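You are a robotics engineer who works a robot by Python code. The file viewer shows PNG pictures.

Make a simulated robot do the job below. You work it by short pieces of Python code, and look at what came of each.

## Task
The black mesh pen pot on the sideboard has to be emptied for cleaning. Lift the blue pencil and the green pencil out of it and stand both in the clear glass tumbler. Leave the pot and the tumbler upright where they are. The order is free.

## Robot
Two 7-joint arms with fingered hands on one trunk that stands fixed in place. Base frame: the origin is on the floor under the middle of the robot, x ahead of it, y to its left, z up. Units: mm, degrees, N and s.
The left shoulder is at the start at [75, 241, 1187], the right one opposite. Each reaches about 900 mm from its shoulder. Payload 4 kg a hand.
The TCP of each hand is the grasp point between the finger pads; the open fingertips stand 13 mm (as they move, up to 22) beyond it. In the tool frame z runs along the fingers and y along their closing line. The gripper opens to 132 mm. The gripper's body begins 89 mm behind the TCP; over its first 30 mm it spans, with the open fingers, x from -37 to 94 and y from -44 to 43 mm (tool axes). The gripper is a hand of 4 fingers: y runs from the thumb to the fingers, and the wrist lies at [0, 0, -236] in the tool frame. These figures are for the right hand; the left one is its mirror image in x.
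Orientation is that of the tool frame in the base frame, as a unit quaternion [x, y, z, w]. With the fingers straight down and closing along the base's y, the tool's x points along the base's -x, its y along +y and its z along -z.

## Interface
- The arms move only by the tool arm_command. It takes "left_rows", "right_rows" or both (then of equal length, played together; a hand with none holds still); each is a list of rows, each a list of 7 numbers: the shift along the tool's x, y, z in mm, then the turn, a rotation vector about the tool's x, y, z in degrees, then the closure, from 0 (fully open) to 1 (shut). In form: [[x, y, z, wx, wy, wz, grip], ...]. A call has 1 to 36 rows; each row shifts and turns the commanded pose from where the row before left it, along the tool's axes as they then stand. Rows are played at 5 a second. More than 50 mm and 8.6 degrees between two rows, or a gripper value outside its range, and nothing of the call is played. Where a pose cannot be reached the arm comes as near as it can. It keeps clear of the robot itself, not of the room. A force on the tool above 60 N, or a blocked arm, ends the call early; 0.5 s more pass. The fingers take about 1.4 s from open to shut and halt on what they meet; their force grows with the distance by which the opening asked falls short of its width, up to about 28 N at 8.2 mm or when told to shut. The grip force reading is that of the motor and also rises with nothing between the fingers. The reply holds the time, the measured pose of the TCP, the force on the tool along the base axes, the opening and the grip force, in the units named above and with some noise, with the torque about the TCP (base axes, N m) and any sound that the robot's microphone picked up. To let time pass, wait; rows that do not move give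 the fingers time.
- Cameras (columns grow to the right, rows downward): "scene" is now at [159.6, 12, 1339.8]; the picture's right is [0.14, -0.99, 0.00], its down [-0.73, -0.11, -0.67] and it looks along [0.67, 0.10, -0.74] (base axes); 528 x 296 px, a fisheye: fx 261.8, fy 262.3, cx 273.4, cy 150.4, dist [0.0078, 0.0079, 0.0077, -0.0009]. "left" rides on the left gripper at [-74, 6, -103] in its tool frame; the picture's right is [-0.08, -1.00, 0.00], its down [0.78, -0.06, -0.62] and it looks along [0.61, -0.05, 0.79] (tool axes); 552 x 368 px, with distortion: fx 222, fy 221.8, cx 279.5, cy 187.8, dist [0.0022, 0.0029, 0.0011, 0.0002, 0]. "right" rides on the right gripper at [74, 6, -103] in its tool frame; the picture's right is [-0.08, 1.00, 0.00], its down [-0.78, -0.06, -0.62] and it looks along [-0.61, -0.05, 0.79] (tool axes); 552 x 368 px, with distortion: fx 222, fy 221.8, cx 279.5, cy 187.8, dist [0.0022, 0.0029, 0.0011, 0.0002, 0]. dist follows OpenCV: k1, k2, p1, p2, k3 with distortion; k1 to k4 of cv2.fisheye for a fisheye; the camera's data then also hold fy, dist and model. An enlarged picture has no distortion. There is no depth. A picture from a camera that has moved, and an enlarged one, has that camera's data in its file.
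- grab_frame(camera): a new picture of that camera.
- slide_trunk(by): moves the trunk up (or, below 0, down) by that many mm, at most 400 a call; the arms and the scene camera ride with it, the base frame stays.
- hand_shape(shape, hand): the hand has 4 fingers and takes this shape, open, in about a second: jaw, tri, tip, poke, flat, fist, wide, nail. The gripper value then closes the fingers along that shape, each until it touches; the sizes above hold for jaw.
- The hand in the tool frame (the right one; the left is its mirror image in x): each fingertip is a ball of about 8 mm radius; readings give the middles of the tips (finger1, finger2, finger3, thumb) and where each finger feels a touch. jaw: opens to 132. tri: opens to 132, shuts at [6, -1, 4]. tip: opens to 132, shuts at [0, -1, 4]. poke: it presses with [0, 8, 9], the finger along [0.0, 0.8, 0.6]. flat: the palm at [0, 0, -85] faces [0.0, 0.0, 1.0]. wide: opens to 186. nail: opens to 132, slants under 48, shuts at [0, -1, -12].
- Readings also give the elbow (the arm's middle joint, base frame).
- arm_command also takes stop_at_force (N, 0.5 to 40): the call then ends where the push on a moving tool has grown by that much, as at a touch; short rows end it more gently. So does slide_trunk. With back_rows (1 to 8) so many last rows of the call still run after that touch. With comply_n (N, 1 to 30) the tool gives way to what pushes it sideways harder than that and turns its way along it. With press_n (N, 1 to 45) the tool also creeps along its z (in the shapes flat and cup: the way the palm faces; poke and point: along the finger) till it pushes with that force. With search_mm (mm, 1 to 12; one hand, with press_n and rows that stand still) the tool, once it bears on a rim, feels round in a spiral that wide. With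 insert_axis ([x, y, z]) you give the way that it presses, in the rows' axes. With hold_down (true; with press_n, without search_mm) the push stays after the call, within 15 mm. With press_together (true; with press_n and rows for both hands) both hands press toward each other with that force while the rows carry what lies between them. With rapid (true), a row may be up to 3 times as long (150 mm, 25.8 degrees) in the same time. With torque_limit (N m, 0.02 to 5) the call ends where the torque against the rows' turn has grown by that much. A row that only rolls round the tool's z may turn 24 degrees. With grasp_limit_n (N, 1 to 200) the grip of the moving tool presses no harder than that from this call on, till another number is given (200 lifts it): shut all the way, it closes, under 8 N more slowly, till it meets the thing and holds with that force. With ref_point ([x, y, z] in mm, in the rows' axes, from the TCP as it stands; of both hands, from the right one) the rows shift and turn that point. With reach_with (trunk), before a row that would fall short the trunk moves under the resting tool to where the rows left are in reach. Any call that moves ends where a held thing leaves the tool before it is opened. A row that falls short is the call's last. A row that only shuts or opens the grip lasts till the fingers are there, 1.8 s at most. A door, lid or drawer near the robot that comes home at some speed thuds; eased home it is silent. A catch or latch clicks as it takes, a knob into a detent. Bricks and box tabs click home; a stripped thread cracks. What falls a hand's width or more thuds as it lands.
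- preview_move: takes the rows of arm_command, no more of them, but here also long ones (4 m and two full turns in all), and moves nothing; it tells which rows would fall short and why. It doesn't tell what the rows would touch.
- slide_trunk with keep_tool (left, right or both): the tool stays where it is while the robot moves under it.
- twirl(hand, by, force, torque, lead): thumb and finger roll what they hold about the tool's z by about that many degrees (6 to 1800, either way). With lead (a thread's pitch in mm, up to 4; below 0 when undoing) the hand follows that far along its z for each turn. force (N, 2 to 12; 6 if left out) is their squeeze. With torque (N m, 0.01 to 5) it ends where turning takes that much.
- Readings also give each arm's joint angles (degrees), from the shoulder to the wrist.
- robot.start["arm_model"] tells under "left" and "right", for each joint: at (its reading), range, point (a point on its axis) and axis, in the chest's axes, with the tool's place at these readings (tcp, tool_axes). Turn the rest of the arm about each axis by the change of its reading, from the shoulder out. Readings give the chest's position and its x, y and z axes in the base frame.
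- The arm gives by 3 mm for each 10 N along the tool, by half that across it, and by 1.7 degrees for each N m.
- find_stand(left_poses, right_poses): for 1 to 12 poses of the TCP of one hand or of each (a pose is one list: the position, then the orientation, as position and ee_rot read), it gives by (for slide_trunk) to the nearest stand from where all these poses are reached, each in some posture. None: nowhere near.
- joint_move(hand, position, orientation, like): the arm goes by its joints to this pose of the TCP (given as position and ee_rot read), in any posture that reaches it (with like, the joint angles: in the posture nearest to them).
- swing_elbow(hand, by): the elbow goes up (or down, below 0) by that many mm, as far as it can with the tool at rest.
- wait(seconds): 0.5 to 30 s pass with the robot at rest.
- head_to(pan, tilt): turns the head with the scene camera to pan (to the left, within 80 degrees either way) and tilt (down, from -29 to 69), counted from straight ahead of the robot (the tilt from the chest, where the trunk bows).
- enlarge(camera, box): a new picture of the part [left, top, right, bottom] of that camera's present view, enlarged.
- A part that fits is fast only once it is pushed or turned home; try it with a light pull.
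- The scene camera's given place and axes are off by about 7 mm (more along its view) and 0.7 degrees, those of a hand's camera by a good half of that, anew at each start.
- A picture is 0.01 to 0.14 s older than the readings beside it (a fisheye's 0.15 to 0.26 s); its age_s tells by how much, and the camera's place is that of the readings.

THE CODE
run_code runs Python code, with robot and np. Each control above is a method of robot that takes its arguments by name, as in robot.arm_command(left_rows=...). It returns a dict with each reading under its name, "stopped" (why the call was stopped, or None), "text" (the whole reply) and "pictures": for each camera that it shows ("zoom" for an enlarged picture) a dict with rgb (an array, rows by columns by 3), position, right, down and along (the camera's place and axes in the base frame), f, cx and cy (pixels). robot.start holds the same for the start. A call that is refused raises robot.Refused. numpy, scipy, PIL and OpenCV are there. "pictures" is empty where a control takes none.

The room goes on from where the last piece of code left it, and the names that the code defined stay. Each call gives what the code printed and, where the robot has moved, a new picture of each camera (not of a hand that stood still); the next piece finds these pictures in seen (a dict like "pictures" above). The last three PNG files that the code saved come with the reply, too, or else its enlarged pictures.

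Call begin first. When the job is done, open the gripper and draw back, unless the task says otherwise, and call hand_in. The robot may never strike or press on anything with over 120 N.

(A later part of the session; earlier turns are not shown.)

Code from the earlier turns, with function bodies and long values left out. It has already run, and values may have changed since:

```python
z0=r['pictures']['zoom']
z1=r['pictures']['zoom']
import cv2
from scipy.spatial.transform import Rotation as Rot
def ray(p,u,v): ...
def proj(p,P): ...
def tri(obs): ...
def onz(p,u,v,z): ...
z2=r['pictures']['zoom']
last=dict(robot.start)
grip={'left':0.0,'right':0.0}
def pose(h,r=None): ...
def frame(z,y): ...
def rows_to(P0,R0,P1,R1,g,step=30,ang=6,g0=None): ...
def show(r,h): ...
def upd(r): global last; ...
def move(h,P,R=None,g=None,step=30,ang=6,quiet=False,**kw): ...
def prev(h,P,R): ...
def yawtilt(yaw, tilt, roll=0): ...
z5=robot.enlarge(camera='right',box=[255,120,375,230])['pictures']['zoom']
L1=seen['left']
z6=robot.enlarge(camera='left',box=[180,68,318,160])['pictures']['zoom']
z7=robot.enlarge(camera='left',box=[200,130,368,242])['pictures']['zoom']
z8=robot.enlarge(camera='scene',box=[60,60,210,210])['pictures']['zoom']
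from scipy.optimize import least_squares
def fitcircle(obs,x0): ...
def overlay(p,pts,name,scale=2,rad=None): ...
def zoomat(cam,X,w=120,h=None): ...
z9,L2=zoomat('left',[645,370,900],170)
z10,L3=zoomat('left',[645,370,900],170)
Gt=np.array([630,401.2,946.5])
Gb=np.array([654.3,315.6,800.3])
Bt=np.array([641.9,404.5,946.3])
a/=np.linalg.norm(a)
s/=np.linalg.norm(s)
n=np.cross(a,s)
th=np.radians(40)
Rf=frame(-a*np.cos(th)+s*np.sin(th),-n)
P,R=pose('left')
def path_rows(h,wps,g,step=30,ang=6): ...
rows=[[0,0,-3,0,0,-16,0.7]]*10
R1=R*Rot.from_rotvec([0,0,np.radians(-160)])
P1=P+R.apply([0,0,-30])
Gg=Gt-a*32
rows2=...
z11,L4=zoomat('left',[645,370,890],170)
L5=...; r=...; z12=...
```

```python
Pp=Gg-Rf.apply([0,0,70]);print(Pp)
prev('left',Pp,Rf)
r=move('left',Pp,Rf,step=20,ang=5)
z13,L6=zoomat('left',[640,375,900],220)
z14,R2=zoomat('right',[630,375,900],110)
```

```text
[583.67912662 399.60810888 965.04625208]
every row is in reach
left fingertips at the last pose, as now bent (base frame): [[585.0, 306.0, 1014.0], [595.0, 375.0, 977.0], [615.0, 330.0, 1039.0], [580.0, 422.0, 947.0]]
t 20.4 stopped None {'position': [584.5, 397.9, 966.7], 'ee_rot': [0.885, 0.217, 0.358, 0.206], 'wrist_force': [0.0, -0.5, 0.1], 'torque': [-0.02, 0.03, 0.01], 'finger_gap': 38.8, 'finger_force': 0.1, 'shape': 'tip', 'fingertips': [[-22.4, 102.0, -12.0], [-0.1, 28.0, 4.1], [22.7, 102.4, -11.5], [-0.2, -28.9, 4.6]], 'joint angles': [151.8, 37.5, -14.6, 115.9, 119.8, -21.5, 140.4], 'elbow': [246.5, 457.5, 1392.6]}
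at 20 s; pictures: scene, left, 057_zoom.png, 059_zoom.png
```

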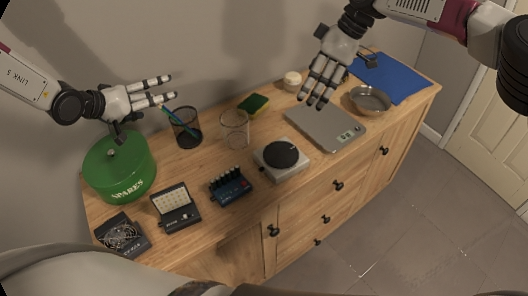

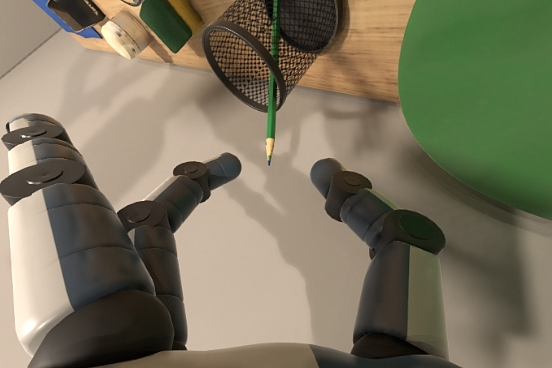

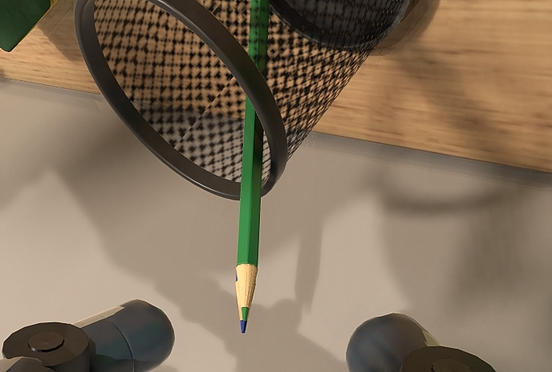

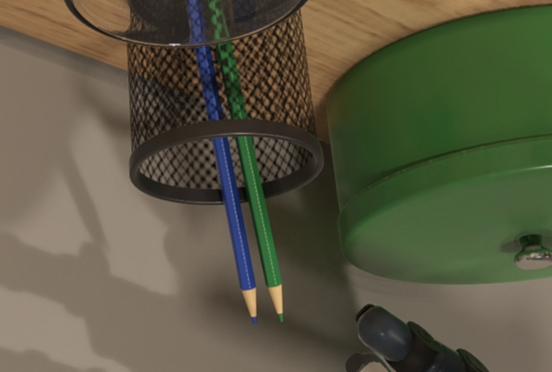

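```python
for z,c in [(z0,'scene'),(z2,'scene'),(z8,'scene'),(z1,'right'),(z5,'right'),(z14,'right'),(z6,'left'),(z9,'left'),(z10,'left'),(z11,'left'),(z12,'left'),(z13,'left')]: z['cam']=c
OBS={
'Bt':[(z2,86,97),(z5,334,344),(z6,178,40),(z1,501,198),(z9,213,52),(z10,167,50),(z11,402,99),(z12,366,311),(z13,243,333),(z14,254,325)],
'Gt':[(z2,79,118),(z5,355,337),(z6,167,82),(z1,507,183),(z9,200,97),(z10,154,93),(z11,374,94),(z12,373,293),(z13,244.5,320),(z14,281,323)],
'Bb':[(z2,429,368),(z5,210,60),(z6,265,311),(z9,323,293),(z10,382,304),(z12,98,27)],
'Gb':[(z2,426,384),(z5,223,53),(z6,261,326),(z10,376,323),(z11,134,292),(z12,94,4)],
}
CAL={'left':np.zeros(6),'right':np.zeros(6),'scene':np.zeros(6)}
def corr(p,cal=None,cam=None):
    c=CAL[cam or p['cam']] if cal is None else cal
    M=np.stack([p['right'],p['down'],p['along']],1)
    M2=M@Rot.from_rotvec(np.radians(c[3:])).as_matrix()
    q=dict(p);q['position']=p['position']+M@c[:3];q['right'],q['down'],q['along']=M2.T
    return q
def bundle(OBS,fixed=[]):
    names=list(OBS);X0=np.concatenate([tri(OBS[k])[0] for k in names])
    cams=['left','right','scene'];sig={'left':[3,3,3,.35,.35,.35],'right':[3,3,3,.35,.35,.35],'scene':[6,6,8,.6,.6,.6]}
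    def f(x,v=False):
        out=[]
        for i,c in enumerate(cams): out+=list(x[6*i:6*i+6]/sig[c])
        items=[(k,x[18+3*j:21+3*j],OBS[k],(0.9 if k[1]=='t' else 1.5)) for j,k in enumerate(names)]+fixed
        for k,X,ob,sg in items:
            e=[]
            for p,u,vv in ob:
                i=cams.index(p['cam']);q=corr(p,x[6*i:6*i+6]);o,d=ray(q,u,vv)
                w=np.cross(X-o,d);out+=list(w/sg);e.append(round(float(np.linalg.norm(w)),1))
            if v:print(k,np.round(X,1),e)
        return np.array(out)
    s=least_squares(f,np.concatenate([np.zeros(18),X0]));f(s.x,True)
    cov=np.linalg.inv(s.jac.T@s.jac);sd=np.sqrt(np.diag(cov))
    for i,c in enumerate(cams): CAL[c]=s.x[6*i:6*i+6];print(c,CAL[c].round(2),sd[6*i:6*i+6].round(2))
    print('pt sd',sd[18:].round(1))
    return {k:s.x[18+3*j:21+3*j] for j,k in enumerate(names)}
X=bundle(OBS)
P,R=pose('left');tips=[P+R.apply(t) for t in last['left_fingertips']]
overlay(corr(z13),[tips[1],tips[3],X['Gt'],X['Bt']],'o1.png',rad=[8,8,0,0])
overlay(corr(z14),[tips[1],tips[3],X['Gt'],X['Bt']],'o2.png',rad=[8,8,0,0])
```

```text
Bt [640.6 399.6 948.2] [0.2, 1.2, 0.7, 0.8, 0.3, 0.5, 0.5, 0.1, 0.7, 0.9]
Gt [628.6 396.4 948.5] [0.1, 1.2, 0.6, 0.7, 0.3, 0.6, 0.5, 0.2, 1.0, 0.9]
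Bb [660.1 312.7 807.3] [0.3, 0.9, 1.1, 0.5, 1.0, 1.1]
Gb [651.4 310.4 807.7] [0.5, 0.9, 1.6, 0.6, 0.8, 0.7]
left [2.25 3.33 0.39 0.08 0.39 0.03] [1.02 1.03 1.79 0.21 0.24 0.26]
right [ 1.48 -4.03  5.06  0.31  0.4   0.56] [1.56 1.82 1.61 0.22 0.19 0.16]
scene [-1.9   0.34  1.37  0.04 -0.21 -0.11] [4.9  4.74 5.25 0.35 0.36 0.42]
pt sd [0.9 0.6 0.9 0.9 0.6 0.9 1.2 0.8 2.1 1.3 0.8 2.1]
at 20 s; pictures: o1.png, o2.png
```

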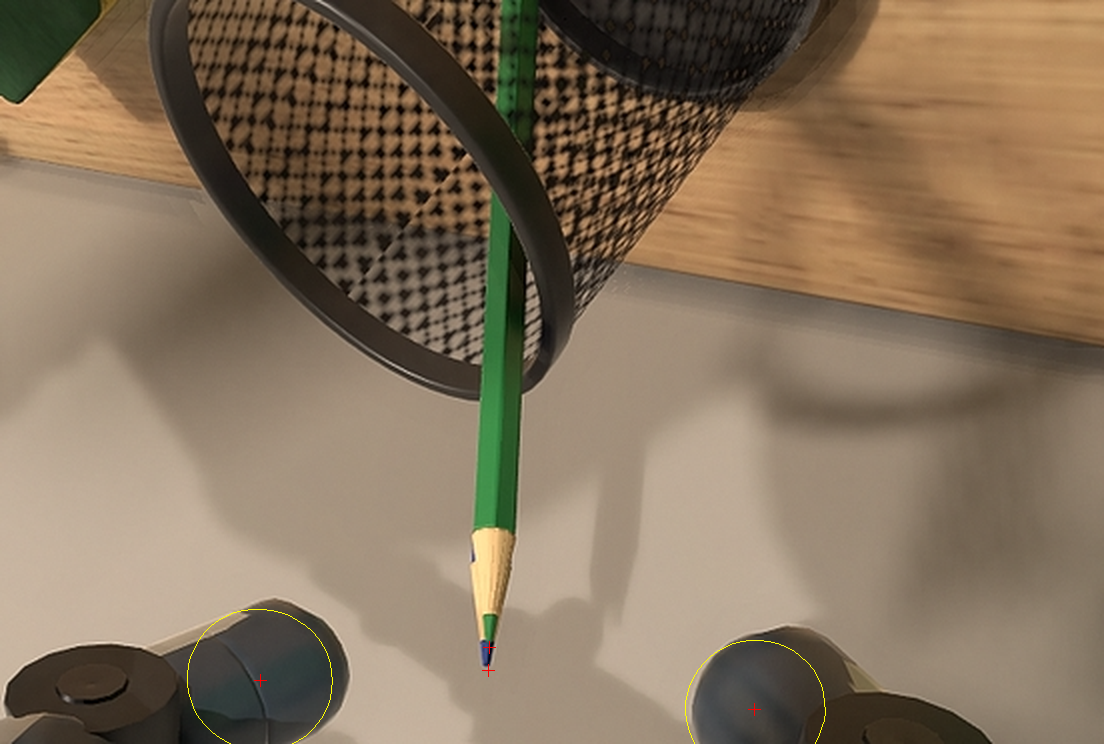

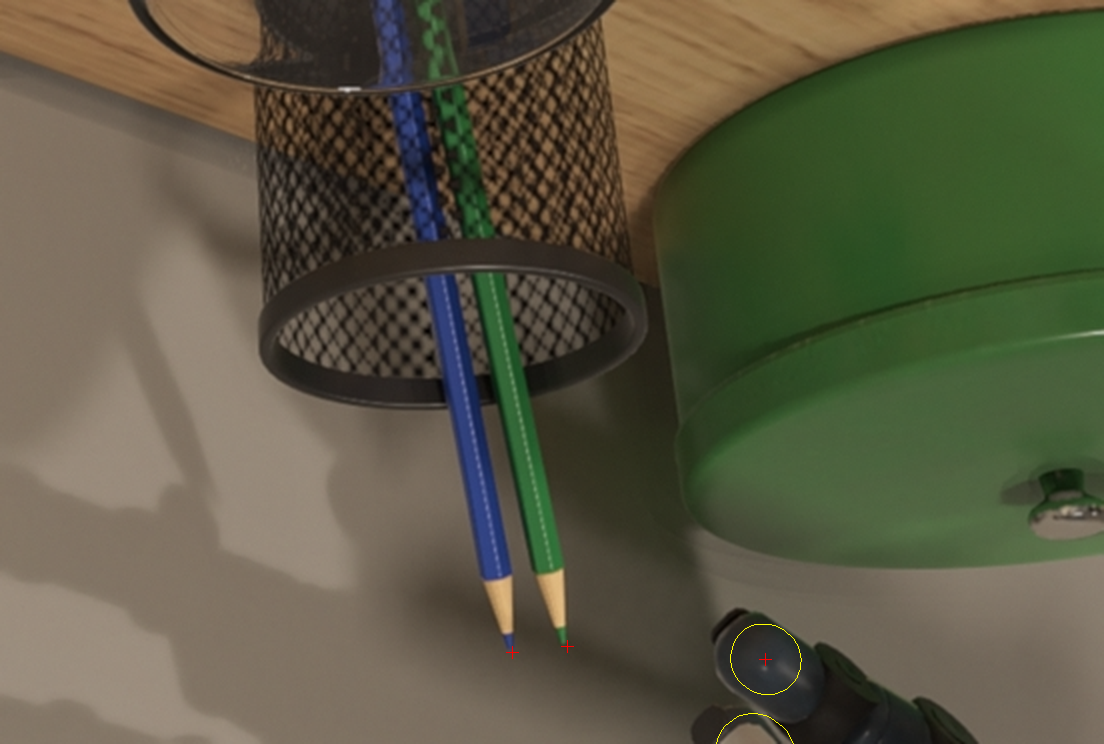

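```python
Gt,Gb,Bt,Bb=X['Gt'],X['Gb'],X['Bt'],X['Bb']
a=(Gt-Gb);print(np.linalg.norm(a));a/=np.linalg.norm(a)
s=Bt-Gt;s-=a*(s@a);s/=np.linalg.norm(s);n=np.cross(a,s);print(a,s,n)
Rf=frame(-a*np.cos(th)+s*np.sin(th),-n)
PIN=np.array([0,-0.8,4.7])
Gg=Gt-a*33
Pg=Gg-Rf.apply(PIN);print(Gg,Pg)
r=move('left',Pg-Rf.apply([0,0,25]),Rf,g=0.75,step=12,ang=3,quiet=True)
r=move('left',Pg,Rf,step=5,ang=3,stop_at_force=3)
def check(pt,extra=[],wl=170,wr=80):
    P,R=pose('left');tips=[P+R.apply(t) for t in last['left_fingertips']]
    print('pt in tool',R.inv().apply(pt-P).round(1))
    zl,_=zoomat('left',pt,wl);zr,_=zoomat('right',pt,wr)
    overlay(corr(zl),[tips[1],tips[3],pt,*extra],'o1.png',rad=[8,8,0]+[0]*len(extra))
    overlay(corr(zr),[tips[1],tips[3],pt,*extra],'o2.png',rad=[8,8,0]+[0]*len(extra))
    return zl,zr
zl,zr=check(Gg,[Gt,Bt])
```

```text
166.56913536013832
[-0.13693265  0.51584667  0.8456664 ] [ 0.96204219  0.27269616 -0.01056495] [-0.23605988  0.81212007 -0.53360727]
[633.08920814 379.33594012 920.62968344] [629.87861516 379.71966013 924.13323187]
t 23.0 stopped None {'position': [628.5, 378.0, 926.2], 'ee_rot': [0.883, 0.219, 0.357, 0.213], 'wrist_force': [-0.5, 0.2, 0.1], 'torque': [0.0, 0.01, 0.01], 'finger_gap': 33.1, 'finger_force': 0.0, 'shape': 'tip', 'fingertips': [[-22.4, 102.0, -12.0], [0.3, 23.7, 5.3], [22.7, 102.4, -11.5], [0.0, -25.5, 2.1]], 'joint angles': [138.7, 35.3, -6.0, 107.3, 124.3, -23.2, 140.3], 'elbow': [296.7, 442.2, 1353.4]}
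pt in tool [ 0.7 -3.   6.7]
at 23 s; pictures: scene, left, o1.png, o2.png
```

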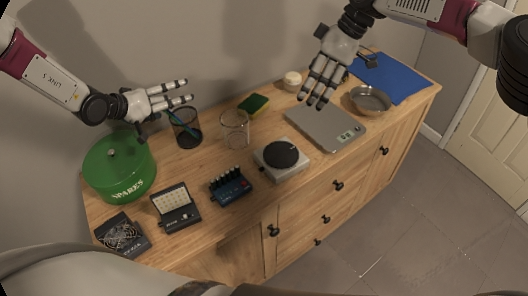

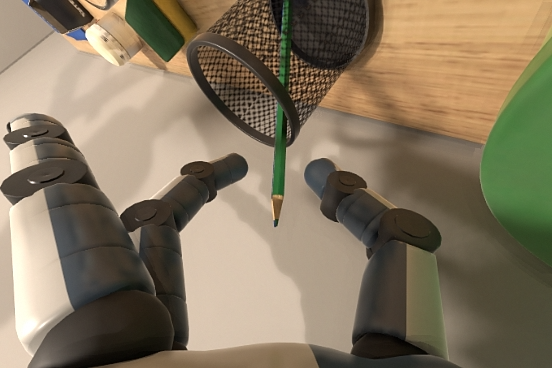

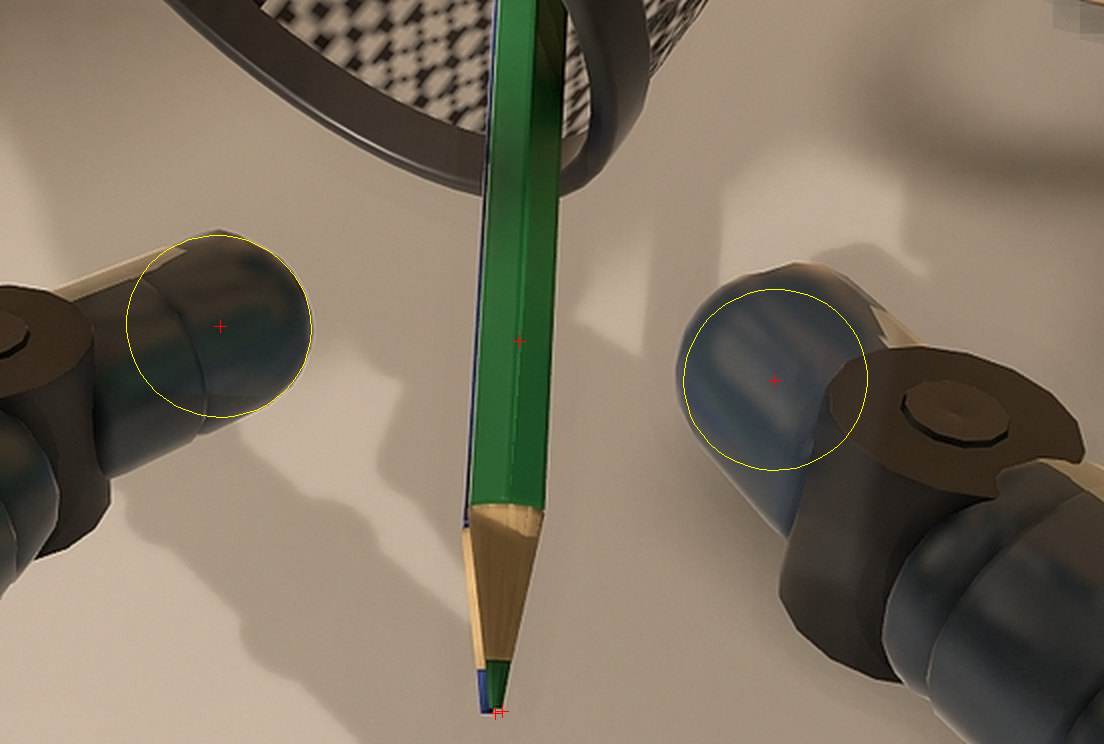

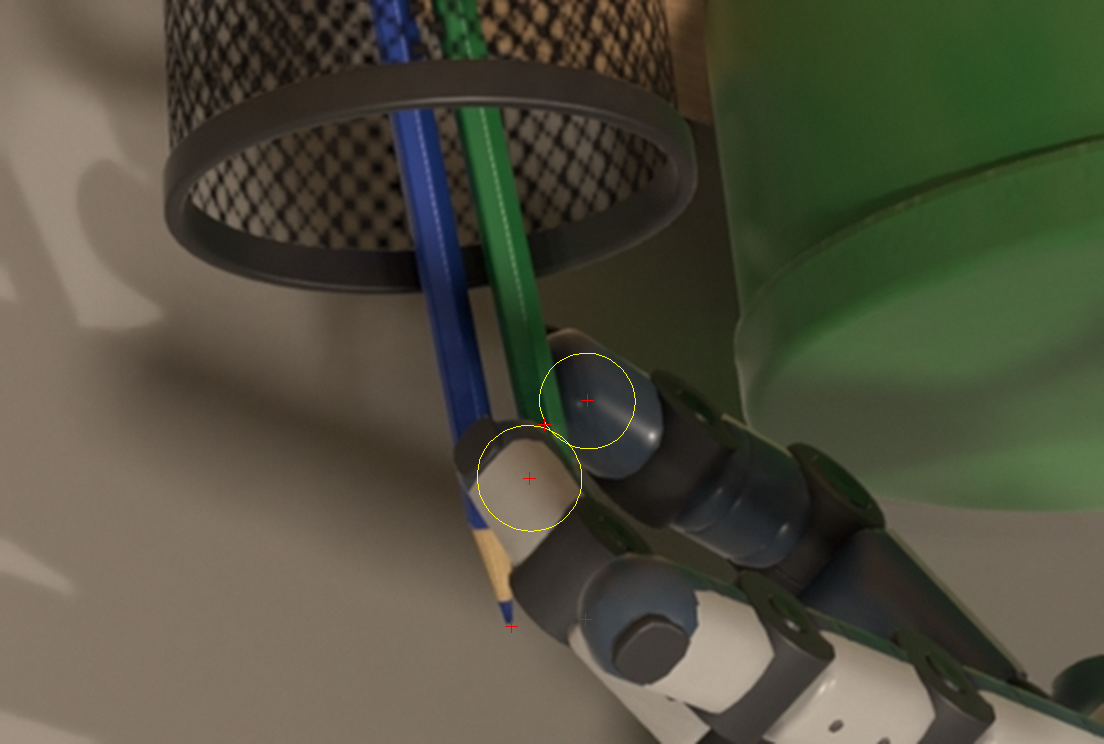

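```python
r=upd(robot.arm_command(left_rows=[[0.4,-1.8,1.6,0,0,0,0.75],[0,0,0,0,0,0,0.8],[0,0,0,0,0,0,0.85],[0,0,0,0,0,0,0.85]]));grip['left']=0.85;show(r,'left')
zl,zr=check(Gg,[Gt,Bt])
```

```text
t 24.7 stopped None {'position': [628.4, 381.9, 922.3], 'ee_rot': [0.883, 0.22, 0.356, 0.213], 'wrist_force': [0.4, 0.3, 0.4], 'mean force': [-0.27, -0.04, -0.04], 'torque': [0.01, -0.01, -0.01], 'finger_gap': 19.6, 'finger_force': 0.0, 'shape': 'tip', 'fingertips': [[-23.5, 95.7, -5.8], [-0.5, 18.5, 4.9], [22.8, 94.8, -6.2], [-0.6, -20.4, 3.0]], 'joint angles': [138.3, 35.8, -5.8, 106.8, 123.8, -23.1, 140.4], 'elbow': [300.6, 445.8, 1354.1]}
pt in tool [0.8 2.3 5. ]
at 25 s; pictures: scene, left, o1.png, o2.png
```

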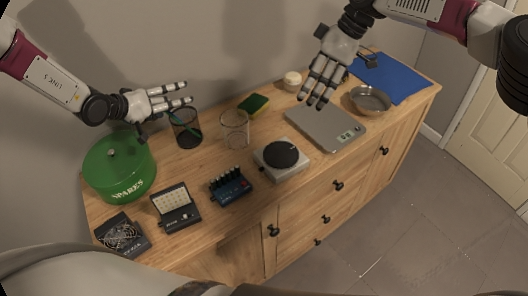

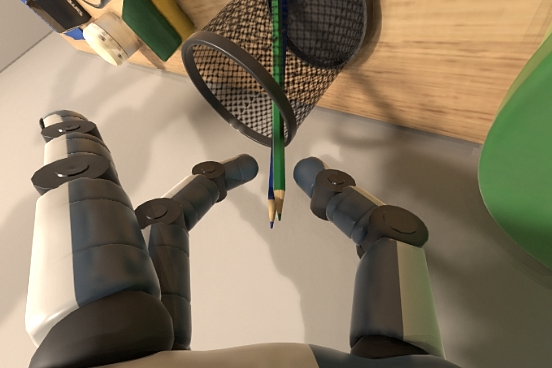

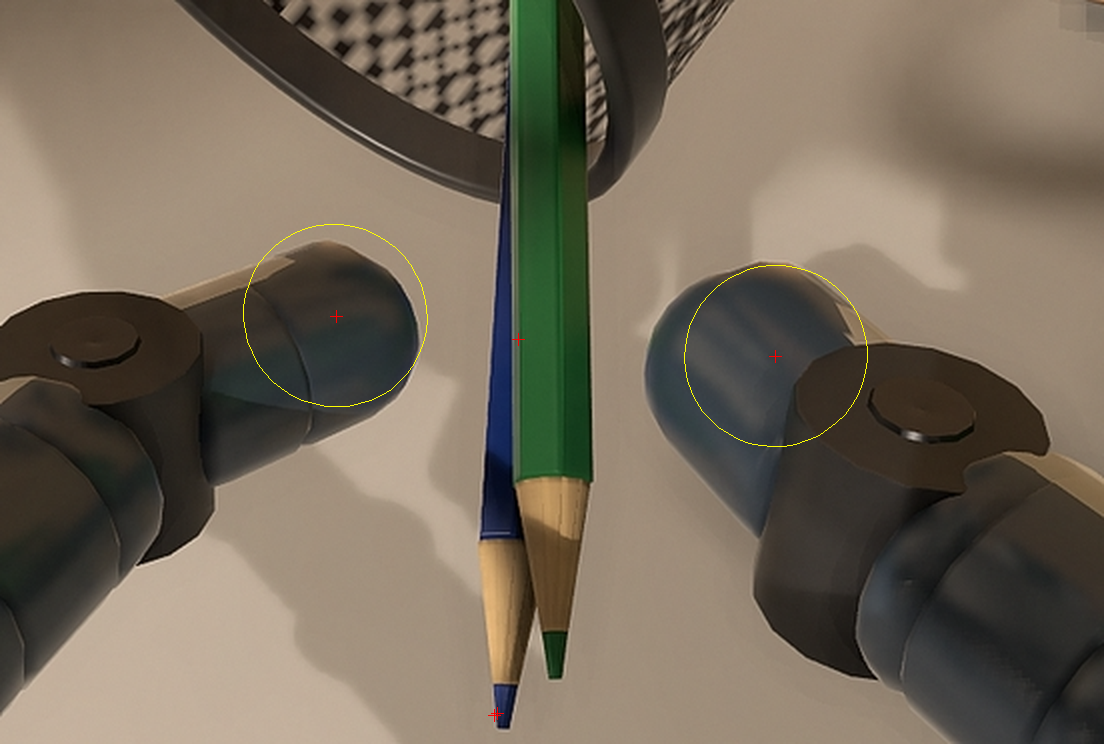

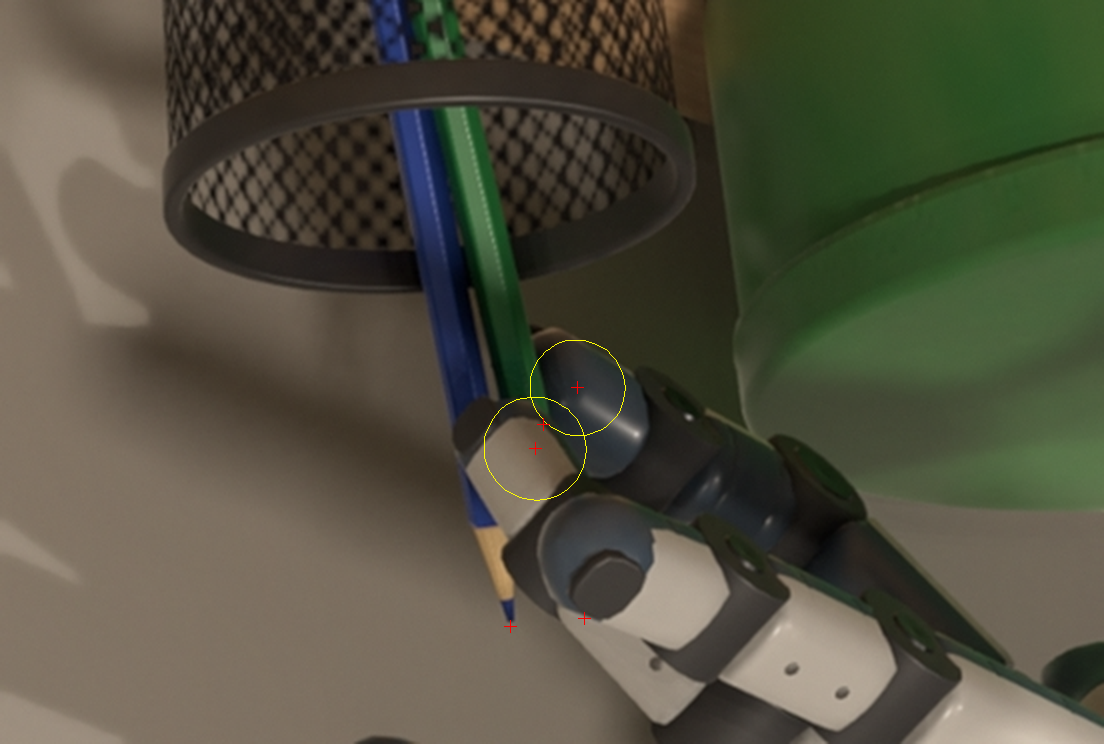

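```python
r=upd(robot.wait(seconds=1.0));show(r,'left')
zs,_=zoomat('scene',[645,360,880],70,70)
zl,_=zoomat('left',[645,350,880],330)
zr,_=zoomat('right',[645,350,870],130)
```

```text
t 25.7 stopped None {'position': [628.4, 381.9, 922.3], 'ee_rot': [0.883, 0.22, 0.356, 0.213], 'wrist_force': [0.5, 0.5, 0.0], 'mean force': [-0.04, -0.03, 0.19], 'torque': [0.03, 0.01, -0.04], 'finger_gap': 19.0, 'finger_force': 0.1, 'shape': 'tip', 'fingertips': [[-23.5, 95.7, -5.8], [0.1, 18.6, 6.2], [22.7, 103.1, -12.2], [-0.6, -20.4, 3.0]], 'joint angles': [138.3, 35.8, -5.8, 106.8, 123.8, -23.1, 140.4], 'elbow': [300.6, 445.8, 1354.1]}
at 26 s; pictures: scene, 076_zoom.png, 078_zoom.png, 080_zoom.png
```

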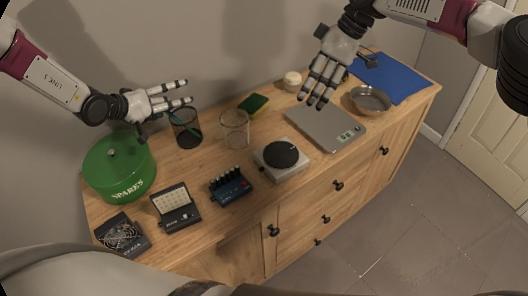

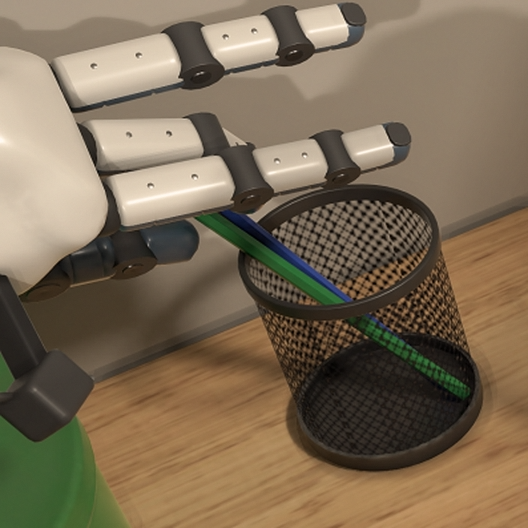

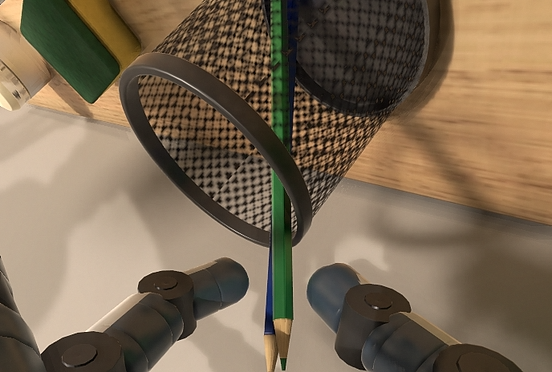

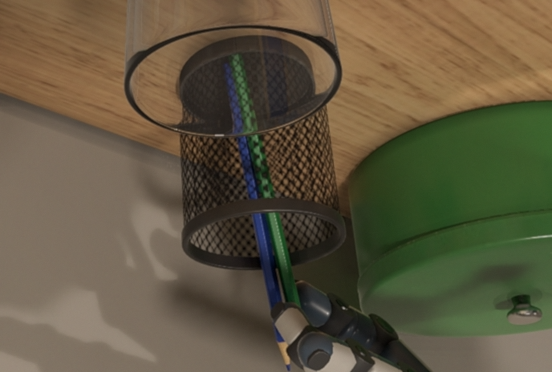

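```python
def plane(p,uv1,uv2):
    q=corr(p);o,d1=ray(q,*uv1);_,d2=ray(q,*uv2);N=np.cross(d1,d2);N/=np.linalg.norm(N);return N,N@o
def line3(pl):
    N=np.array([x[0] for x in pl]);c=np.array([x[1] for x in pl])
    d=np.linalg.svd(N)[2][-1];d*=np.sign(d[2])
    def at(z): return np.array([*np.linalg.lstsq(N[:,:2],c-N[:,2]*z,rcond=None)[0],z])
    return at,d
zl2,_=zoomat('left',Gg,200);zr2,_=zoomat('right',[638,365,895],92)
at,d=line3([plane(zl,(279,20),(283,310)),plane(zr,(237,60),(281,290))])
print(d,at(920),at(807))
P,R=pose('left');print(R.inv().apply(at(920)-P),R.inv().apply(d))
print('old',Gg)
```

```text
[-0.12139169  0.57513149  0.80900422] [639.84098497 385.49521956 920.        ] [656.79672039 305.16206904 807.        ]
[ 8.14577408 -1.43687593  8.9829557 ] [ 0.66444603 -0.06508892 -0.74449641]
old [633.08920814 379.33594012 920.62968344]
at 26 s; pictures: 083_zoom.png, 085_zoom.png
```

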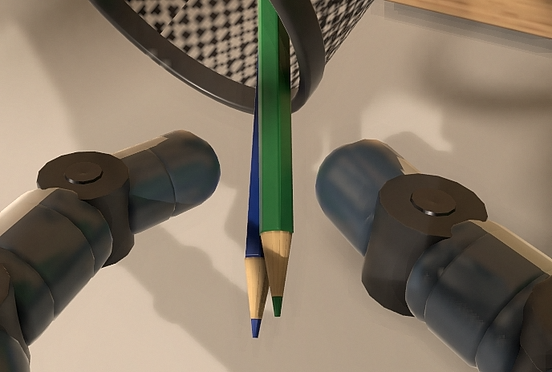

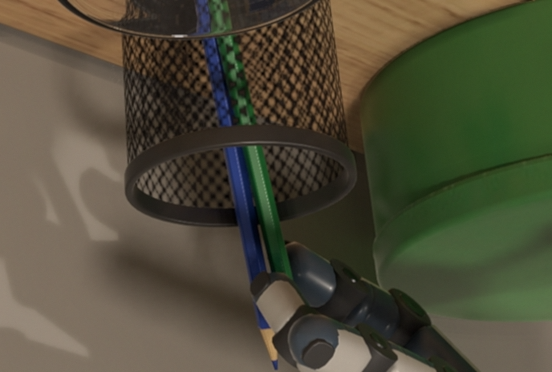

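```python
def mask(p,col):
    h=cv2.cvtColor(p['rgb'],cv2.COLOR_RGB2HSV).astype(int)
    if col=='g': return (h[...,0]>45)&(h[...,0]<85)&(h[...,1]>70)&(h[...,2]>15)
    return (h[...,0]>105)&(h[...,0]<130)&(h[...,1]>90)&(h[...,2]>15)
def rowc(p,col,v,u0,u1):
    m=mask(p,col)[v,u0:u1];i=np.nonzero(m)[0]
    return (u0+(i.min()+i.max())/2,v,i.max()-i.min()+1) if len(i) else None
for v in (155,170,190,210,230,250,265): print(v,rowc(zr2,'g',v,200,300),rowc(zr2,'b',v,200,290))
for v in (10,60,120,170,220): print(v,rowc(zl2,'g',v,240,310))
at,d=line3([plane(zl2,rowc(zl2,'g',60,240,310)[:2],rowc(zl2,'g',220,240,310)[:2]),plane(zr2,rowc(zr2,'g',155,200,300)[:2],rowc(zr2,'g',265,200,300)[:2])])
print(d,at(920),R.inv().apply(at(920)-P))
ab=(Bt-Bb)/np.linalg.norm(Bt-Bb)
overlay(corr(zr2),[Bt,Bt-ab*33,Bt-ab*80,Gt,Gg,Gt-a*80,at(920)],'o1.png')
```

```text
155 (np.float64(254.5), 155, np.int64(20)) (np.float64(234.0), 155, np.int64(17))
170 (np.float64(257.5), 170, np.int64(20)) (np.float64(237.5), 170, np.int64(18))
190 (np.float64(262.0), 190, np.int64(21)) (np.float64(241.5), 190, np.int64(18))
210 (np.float64(267.5), 210, np.int64(22)) (np.float64(244.0), 210, np.int64(21))
230 (np.float64(271.0), 230, np.int64(19)) (np.float64(248.0), 230, np.int64(15))
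250 (np.float64(277.0), 250, np.int64(19)) (np.float64(253.0), 250, np.int64(17))
265 (np.float64(281.5), 265, np.int64(20)) (np.float64(256.0), 265, np.int64(17))
10 (np.float64(266.5), 10, np.int64(16))
60 (np.float64(269.0), 60, np.int64(19))
120 (np.float64(274.5), 120, np.int64(28))
170 (np.float64(276.0), 170, np.int64(29))
220 (np.float64(277.0), 220, np.int64(31))
[-0.17238837  0.58755479  0.79060839] [634.26398602 383.0791498  920.        ] [ 3.21701305 -0.79455723  5.48509181]
at 26 s; pictures: o1.png
```

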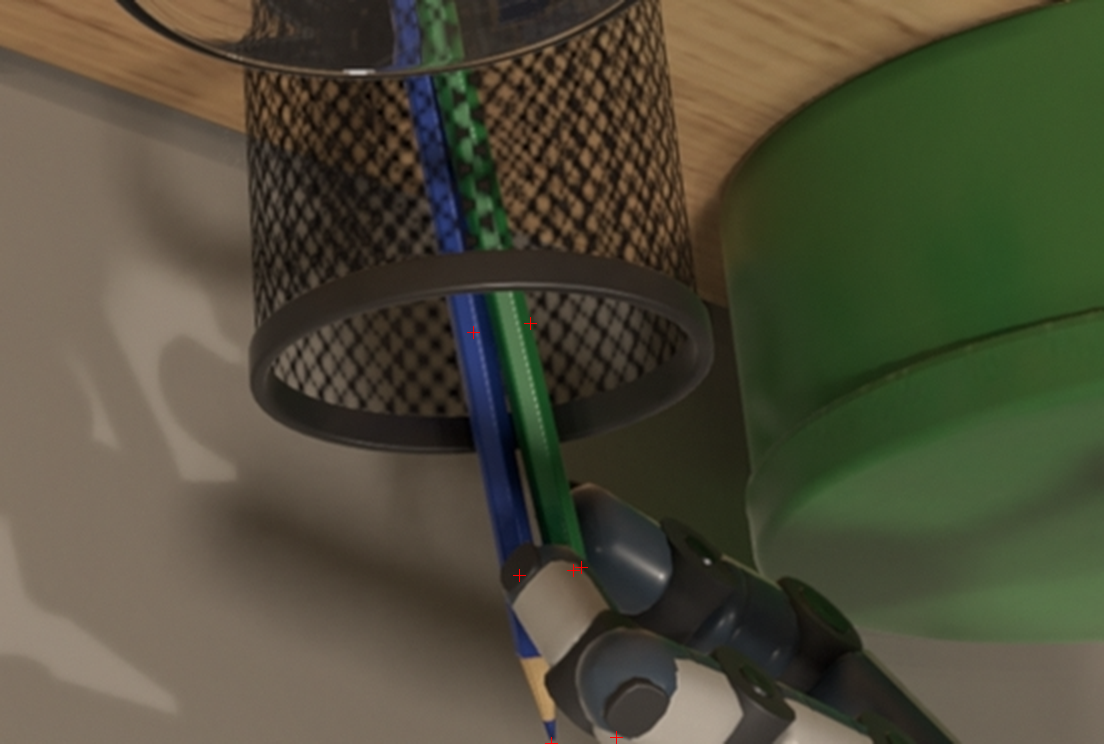

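```python
r=upd(robot.arm_command(left_rows=[[1.0,-0.7,0.8,0,0,0,0.85],[1.0,-0.6,0.8,0,0,0,0.85],[0,0,0,0,0,0,0.85],[0,0,0,0,0,0,0.85]]));show(r,'left')
r=upd(robot.arm_command(left_rows=[[0,0,0,0,0,0,1.0]]*4,grasp_limit_n=6));grip['left']=1.0;show(r,'left');print(r['text'])
zl,zr=check(at(920),[Bt])
```

```text
t 26.5 stopped None {'position': [632.8, 383.4, 922.1], 'ee_rot': [0.883, 0.22, 0.356, 0.213], 'wrist_force': [-0.2, 0.9, 0.4], 'mean force': [0.13, 0.06, 0.2], 'torque': [0.01, 0.02, -0.01], 'finger_gap': 19.0, 'finger_force': 0.0, 'shape': 'tip', 'fingertips': [[-23.5, 95.7, -5.8], [0.1, 18.6, 6.2], [22.7, 103.1, -12.2], [-0.6, -20.4, 3.0]], 'joint angles': [138.0, 36.2, -5.4, 106.1, 123.2, -22.5, 140.8], 'elbow': [300.3, 443.9, 1349.5]}
t 28.6 stopped None {'position': [633.0, 383.3, 922.2], 'ee_rot': [0.882, 0.22, 0.357, 0.213], 'wrist_force': [0.5, -0.1, 0.3], 'mean force': [0.25, 0.01, 0.32], 'torque': [-0.02, -0.01, 0.01], 'finger_gap': 2.8, 'finger_force': 6.1, 'shape': 'tip', 'fingertips': [[-22.7, 80.3, 2.4], [0.4, 9.0, 5.1], [23.2, 85.9, 0.1], [0.0, -11.0, 2.6]], 'touch': [None, [-0.4, 2.8, 5.2], None, [0.5, -4.8, 3.7]], 'joint angles': [138.0, 36.2, -5.3, 106.1, 123.2, -22.6, 140.8], 'elbow': [300.3, 443.9, 1349.5]}
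time: 28.6
left_position: [633.0, 383.3, 922.2]
left_ee_rot: [0.882, 0.22, 0.357, 0.213]
left_wrist_force: [0.5, -0.1, 0.3]
left_mean force: [0.25, 0.01, 0.32]
left_torque: [-0.02, -0.01, 0.01]
left_finger_gap: 2.8
left_finger_force: 6.1
left_shape: tip
left_fingertips: [[-22.7, 80.3, 2.4], [0.4, 9.0, 5.1], [23.2, 85.9, 0.1], [0.0, -11.0, 2.6]]
left_touch: [-, [-0.4, 2.8, 5.2], -, [0.5, -4.8, 3.7]]
left_joint angles: [138.0, 36.2, -5.3, 106.1, 123.2, -22.6, 140.8]
left_elbow: [300.3, 443.9, 1349.5]
right_position: [680.0, -0.7, 1011.2]
right_ee_rot: [0.691, -0.69, -0.154, -0.152]
right_wrist_force: [-0.5, 0.2, 0.1]
right_mean force: [-0.15, 0.05, -0.23]
right_torque: [0.01, 0.0, -0.04]
right_finger_gap: 131.7
right_finger_force: 0.1
right_shape: jaw
right_fingertips: [[22.5, 73.7, 5.1], [0.7, 74.1, 4.9], [-23.1, 73.5, 4.8], [-0.3, -75.4, 3.6]]
right_joint angles: [110.8, 8.3, 61.9, 50.6, -39.9, -66.9, -149.9]
right_elbow: [408.9, -265.2, 1265.4]
left joints allow a turn about the tool's z of: [250.0, -80.0]
trunk travel left (down, up): [-200.0, 151.0]
chest position: [55.0, -0.3, 1189.9]
chest axes: [[0.9953, 0.0, -0.0971], [0.0, 1.0, 0.0], [0.0971, 0.0, 0.9953]]
head pan, tilt: [8.2, 47.8]
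pt in tool [-0.5 -0.7  2.4]
at 29 s; pictures: scene, left, o1.png, o2.png
```

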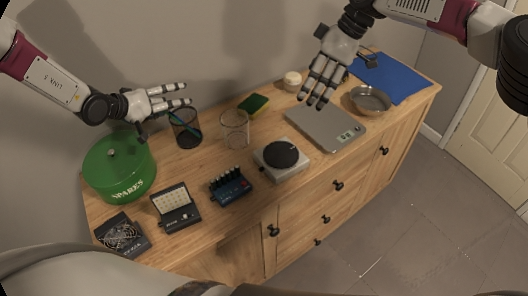

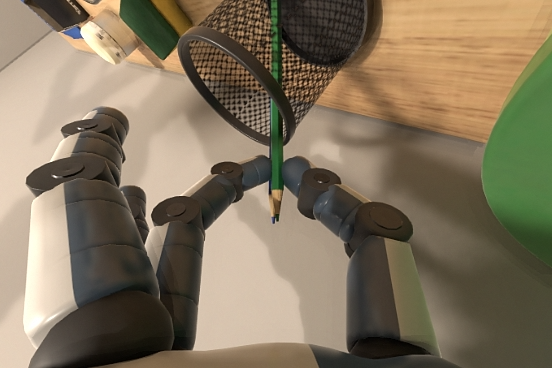

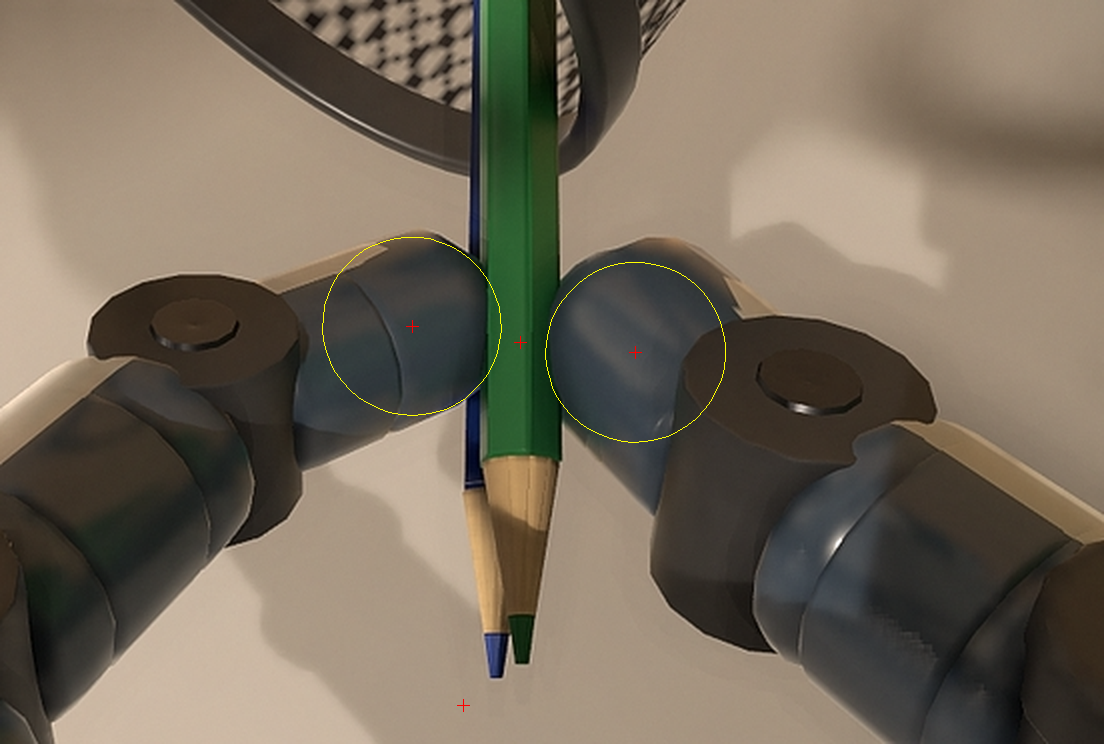

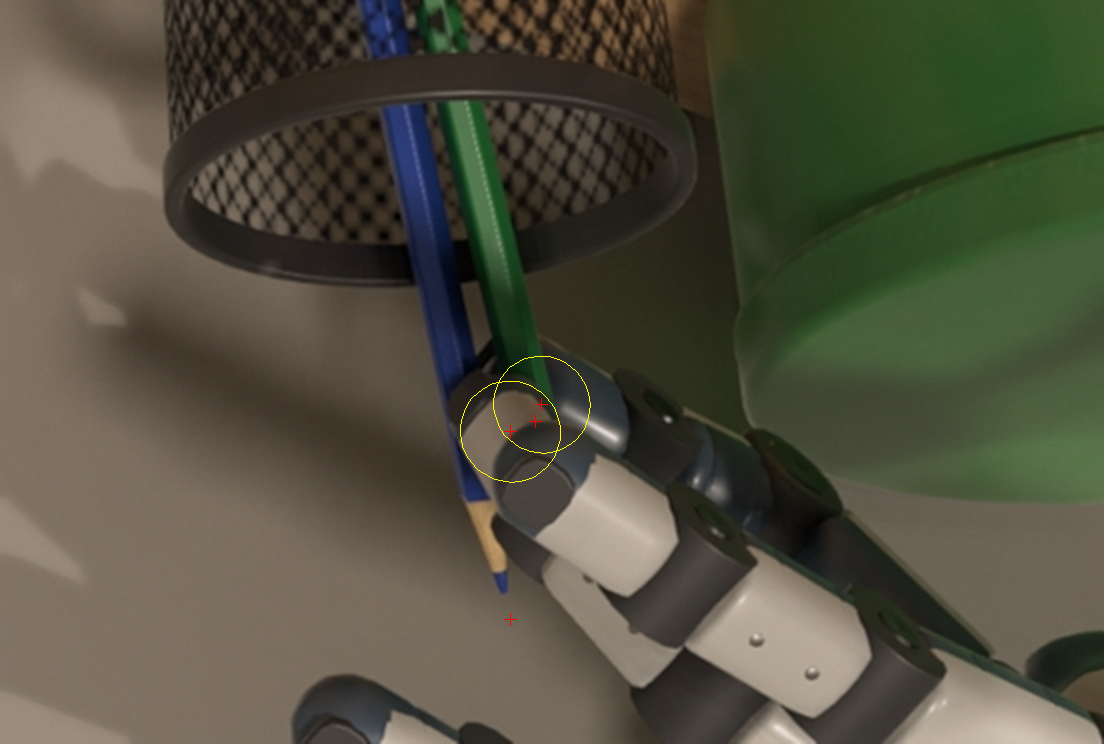

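```python
P,R=pose('left');Pgrasp=P.copy()
r=move('left',P+np.array([-4,7,30]),R,step=5)
zl,_=zoomat('left',[645,350,900],330)
zr,_=zoomat('right',[645,350,890],140)
```

```text
t 30.4 stopped None {'position': [629.1, 390.0, 950.7], 'ee_rot': [0.883, 0.219, 0.356, 0.213], 'wrist_force': [0.6, -0.6, 0.0], 'torque': [0.03, -0.01, 0.0], 'finger_gap': 2.8, 'finger_force': 6.0, 'shape': 'tip', 'fingertips': [[-22.4, 77.6, 3.9], [0.4, 9.0, 5.1], [23.0, 78.2, 4.1], [0.0, -11.0, 2.6]], 'touch': [None, [-0.9, 2.9, 4.1], None, [-0.6, -4.1, 2.9]], 'joint angles': [143.9, 38.8, -5.9, 107.4, 119.3, -17.6, 142.7], 'elbow': [274.9, 458.6, 1363.5]}
at 30 s; pictures: scene, left, 095_zoom.png, 097_zoom.png
```

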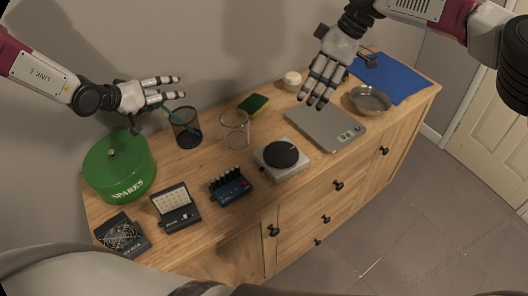

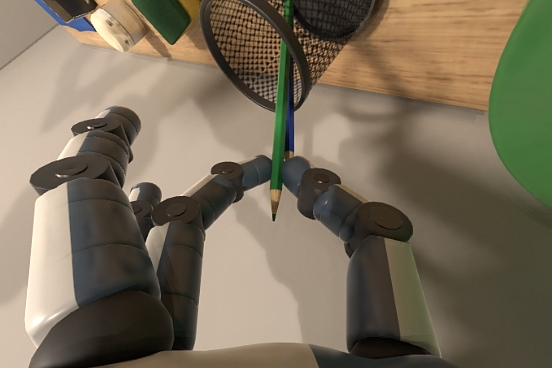

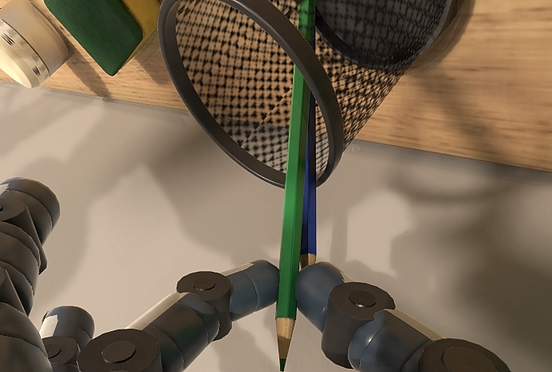

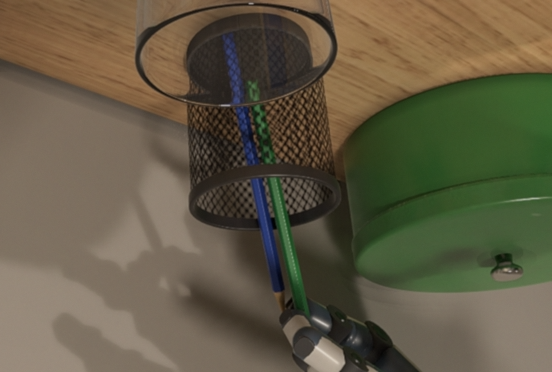

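```python
P,R=pose('left')
r=move('left',P+np.array([-8,10,92]),R,step=9)
zs,_=zoomat('scene',[640,340,960],110,110)
zl,Lf=zoomat('left',[645,350,980],330)
zr,_=zoomat('right',[645,350,960],200)
```

```text
t 33.0 stopped None {'position': [620.6, 400.6, 1044.4], 'ee_rot': [0.883, 0.219, 0.357, 0.212], 'wrist_force': [-0.1, 0.4, 0.6], 'torque': [0.05, -0.01, 0.0], 'finger_gap': 2.8, 'finger_force': 6.6, 'shape': 'tip', 'fingertips': [[-22.4, 77.6, 3.9], [0.4, 9.0, 5.1], [23.0, 78.2, 4.1], [0.0, -11.0, 2.6]], 'touch': [None, [-1.3, 3.2, 3.3], None, [-1.1, -3.5, 2.7]], 'joint angles': [162.1, 51.3, -1.2, 109.7, 110.8, 5.3, 144.3], 'elbow': [188.7, 508.4, 1372.5]}
at 33 s; pictures: scene, left, 101_zoom.png, 103_zoom.png, 105_zoom.png
```

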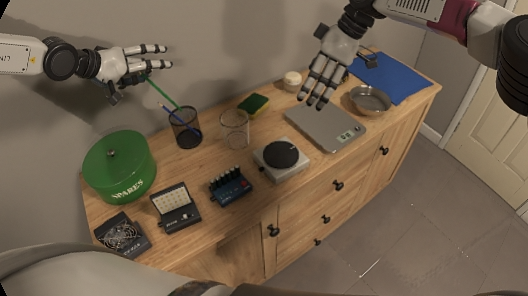

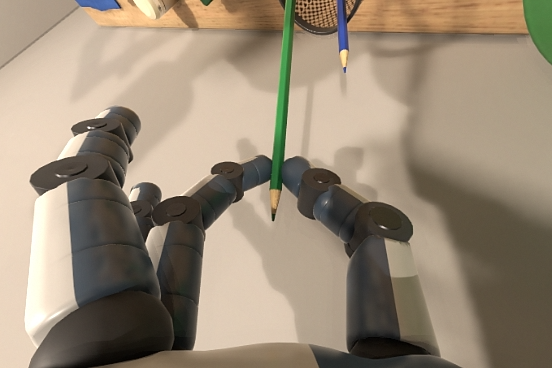

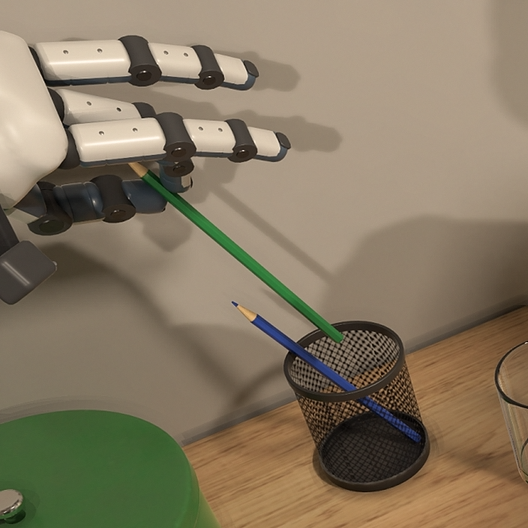

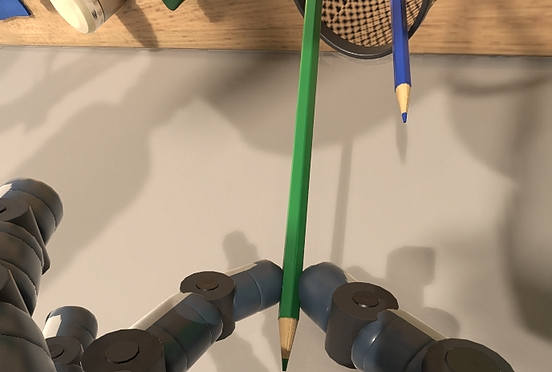

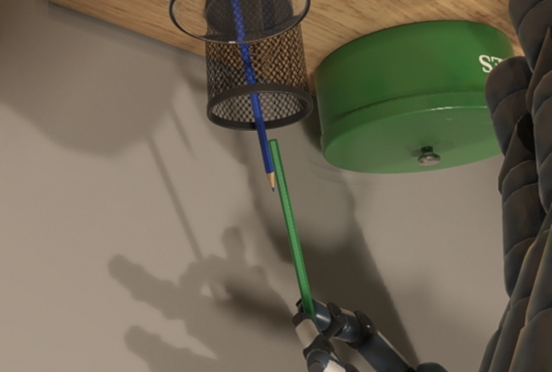

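```python
P,R=pose('left')
E,e=tri([(corr(zs),341,339),(corr(zr),273,141)]);print(E,e)
Et=R.inv().apply(E-P);print('end in tool',Et,np.linalg.norm(Et-[0,-.5,3]));pin=P+R.apply([-1,-0.5,3]);ax=(pin-E)/np.linalg.norm(pin-E);print(ax)
print('blue tip',tri([(corr(zs),232,301),(corr(zr),273,192),(corr(zl),405,123)]))
for z in (z7,L3,L4,L5,L1): z['cam']='left'
R2['cam']='right'
print('glass rim',fitcircle([(corr(z0),[(321,254),(422,246),(375,217),(368,283)]),(corr(z1),[(75,208),(135,153),(110,241),(90,172),(165,160)]),(corr(z7),[(405,72),(465,115),(362,105),(440,85)]),(corr(L3),[(392,127),(423,159),(391,191),(360,160)]),(corr(L5),[(84,62),(140,103),(172,80),(115,48)])],[670,191,884,40]))
print('glass floor ring',fitcircle([(corr(z0),[(350,328),(414,325),(383,304),(382,350)]),(corr(z1),[(61,143),(127,140),(95,109),(95,176)]),(corr(z7),[(276,165),(348,168),(311,125),(313,209)])],[670,191,800,30]))
zg,_=zoomat('scene',[668,190,840],48,48)
```

```text
[642.1 331.3 921.9] [1.3, 1.3]
end in tool [-89.18646008  -3.53055729 110.92475154] 140.03985480390892
[-0.14416273  0.49148087  0.85887349]
blue tip (array([642. , 400.2, 943.8]), [0.7, 0.5, 1.0])
glass rim (array([663.1, 191.8, 891. ,  39.9]), array([ 0.5, -2.6, -0.5, -1.3,  0.6,  2.2, -2.2,  4.5, -1.3, -0.8,  0.7,
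        0.5, -1.3,  1. ,  1.2, -2.3,  0.7, -0.5,  2.3, -0. , -1.6]))
glass floor ring (array([662.5, 193. , 804.8,  28. ]), array([ 0.2, -2.2,  0.7, -2. ,  1.8, -1.8,  5.2,  5.4, -0.1, -2.3, -3.2,
       -1.7]))
at 33 s; pictures: 108_zoom.png
```

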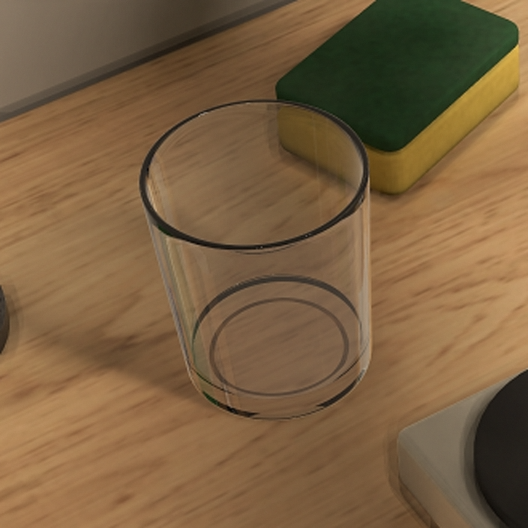

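```python
C=np.array([663,192.]);hz=ax[:2]/np.linalg.norm(ax[:2]);sd=np.array([hz[1],-hz[0]]);print(hz,sd)
E1=np.array([*(C-hz*8+sd*3),918]);E2=np.array([*(C-hz*20+sd*4),815])
P1=E1-R.apply(Et);P2=E2-R.apply(Et);print(P1,P2)
rows=path_rows('left',[(P1,R),(P2,R)],1.0,20)
t=robot.preview_move(left_rows=rows)['text'];print(t)
if 'every row is in reach' in t:
    r=move('left',P1,R,step=14)
    zs,_=zoomat('scene',[660,200,900],100,100)
    zl,Lf=zoomat('left',E1,330)
    zr,_=zoomat('right',[660,200,900],220)
```

```text
[-0.28146459  0.95957162] [0.95957162 0.28146459]
[ 646.63043155  254.46782083 1040.5       ] [650.96757821 243.23442603 937.5       ]
every row is in reach
left fingertips at the last pose, as now bent (base frame): [[658.0, 167.0, 964.0], [658.0, 234.0, 939.0], [688.0, 191.0, 989.0], [652.0, 251.0, 929.0]]
t 35.6 stopped None {'position': [647.9, 254.2, 1040.1], 'ee_rot': [0.882, 0.222, 0.357, 0.215], 'wrist_force': [-0.3, -0.2, 0.0], 'torque': [0.01, -0.02, 0.0], 'finger_gap': 2.8, 'finger_force': 6.0, 'shape': 'tip', 'fingertips': [[-22.4, 77.6, 3.9], [-0.8, 7.4, 4.4], [23.0, 78.2, 4.1], [0.0, -11.0, 2.6]], 'touch': [None, [-1.2, 2.9, 4.1], None, [-0.6, -3.7, 3.3]], 'joint angles': [152.1, 13.3, -2.1, 115.1, 136.7, -18.5, 152.0], 'elbow': [285.9, 319.9, 1453.0]}
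at 36 s; pictures: scene, left, 112_zoom.png, 114_zoom.png, 116_zoom.png
```

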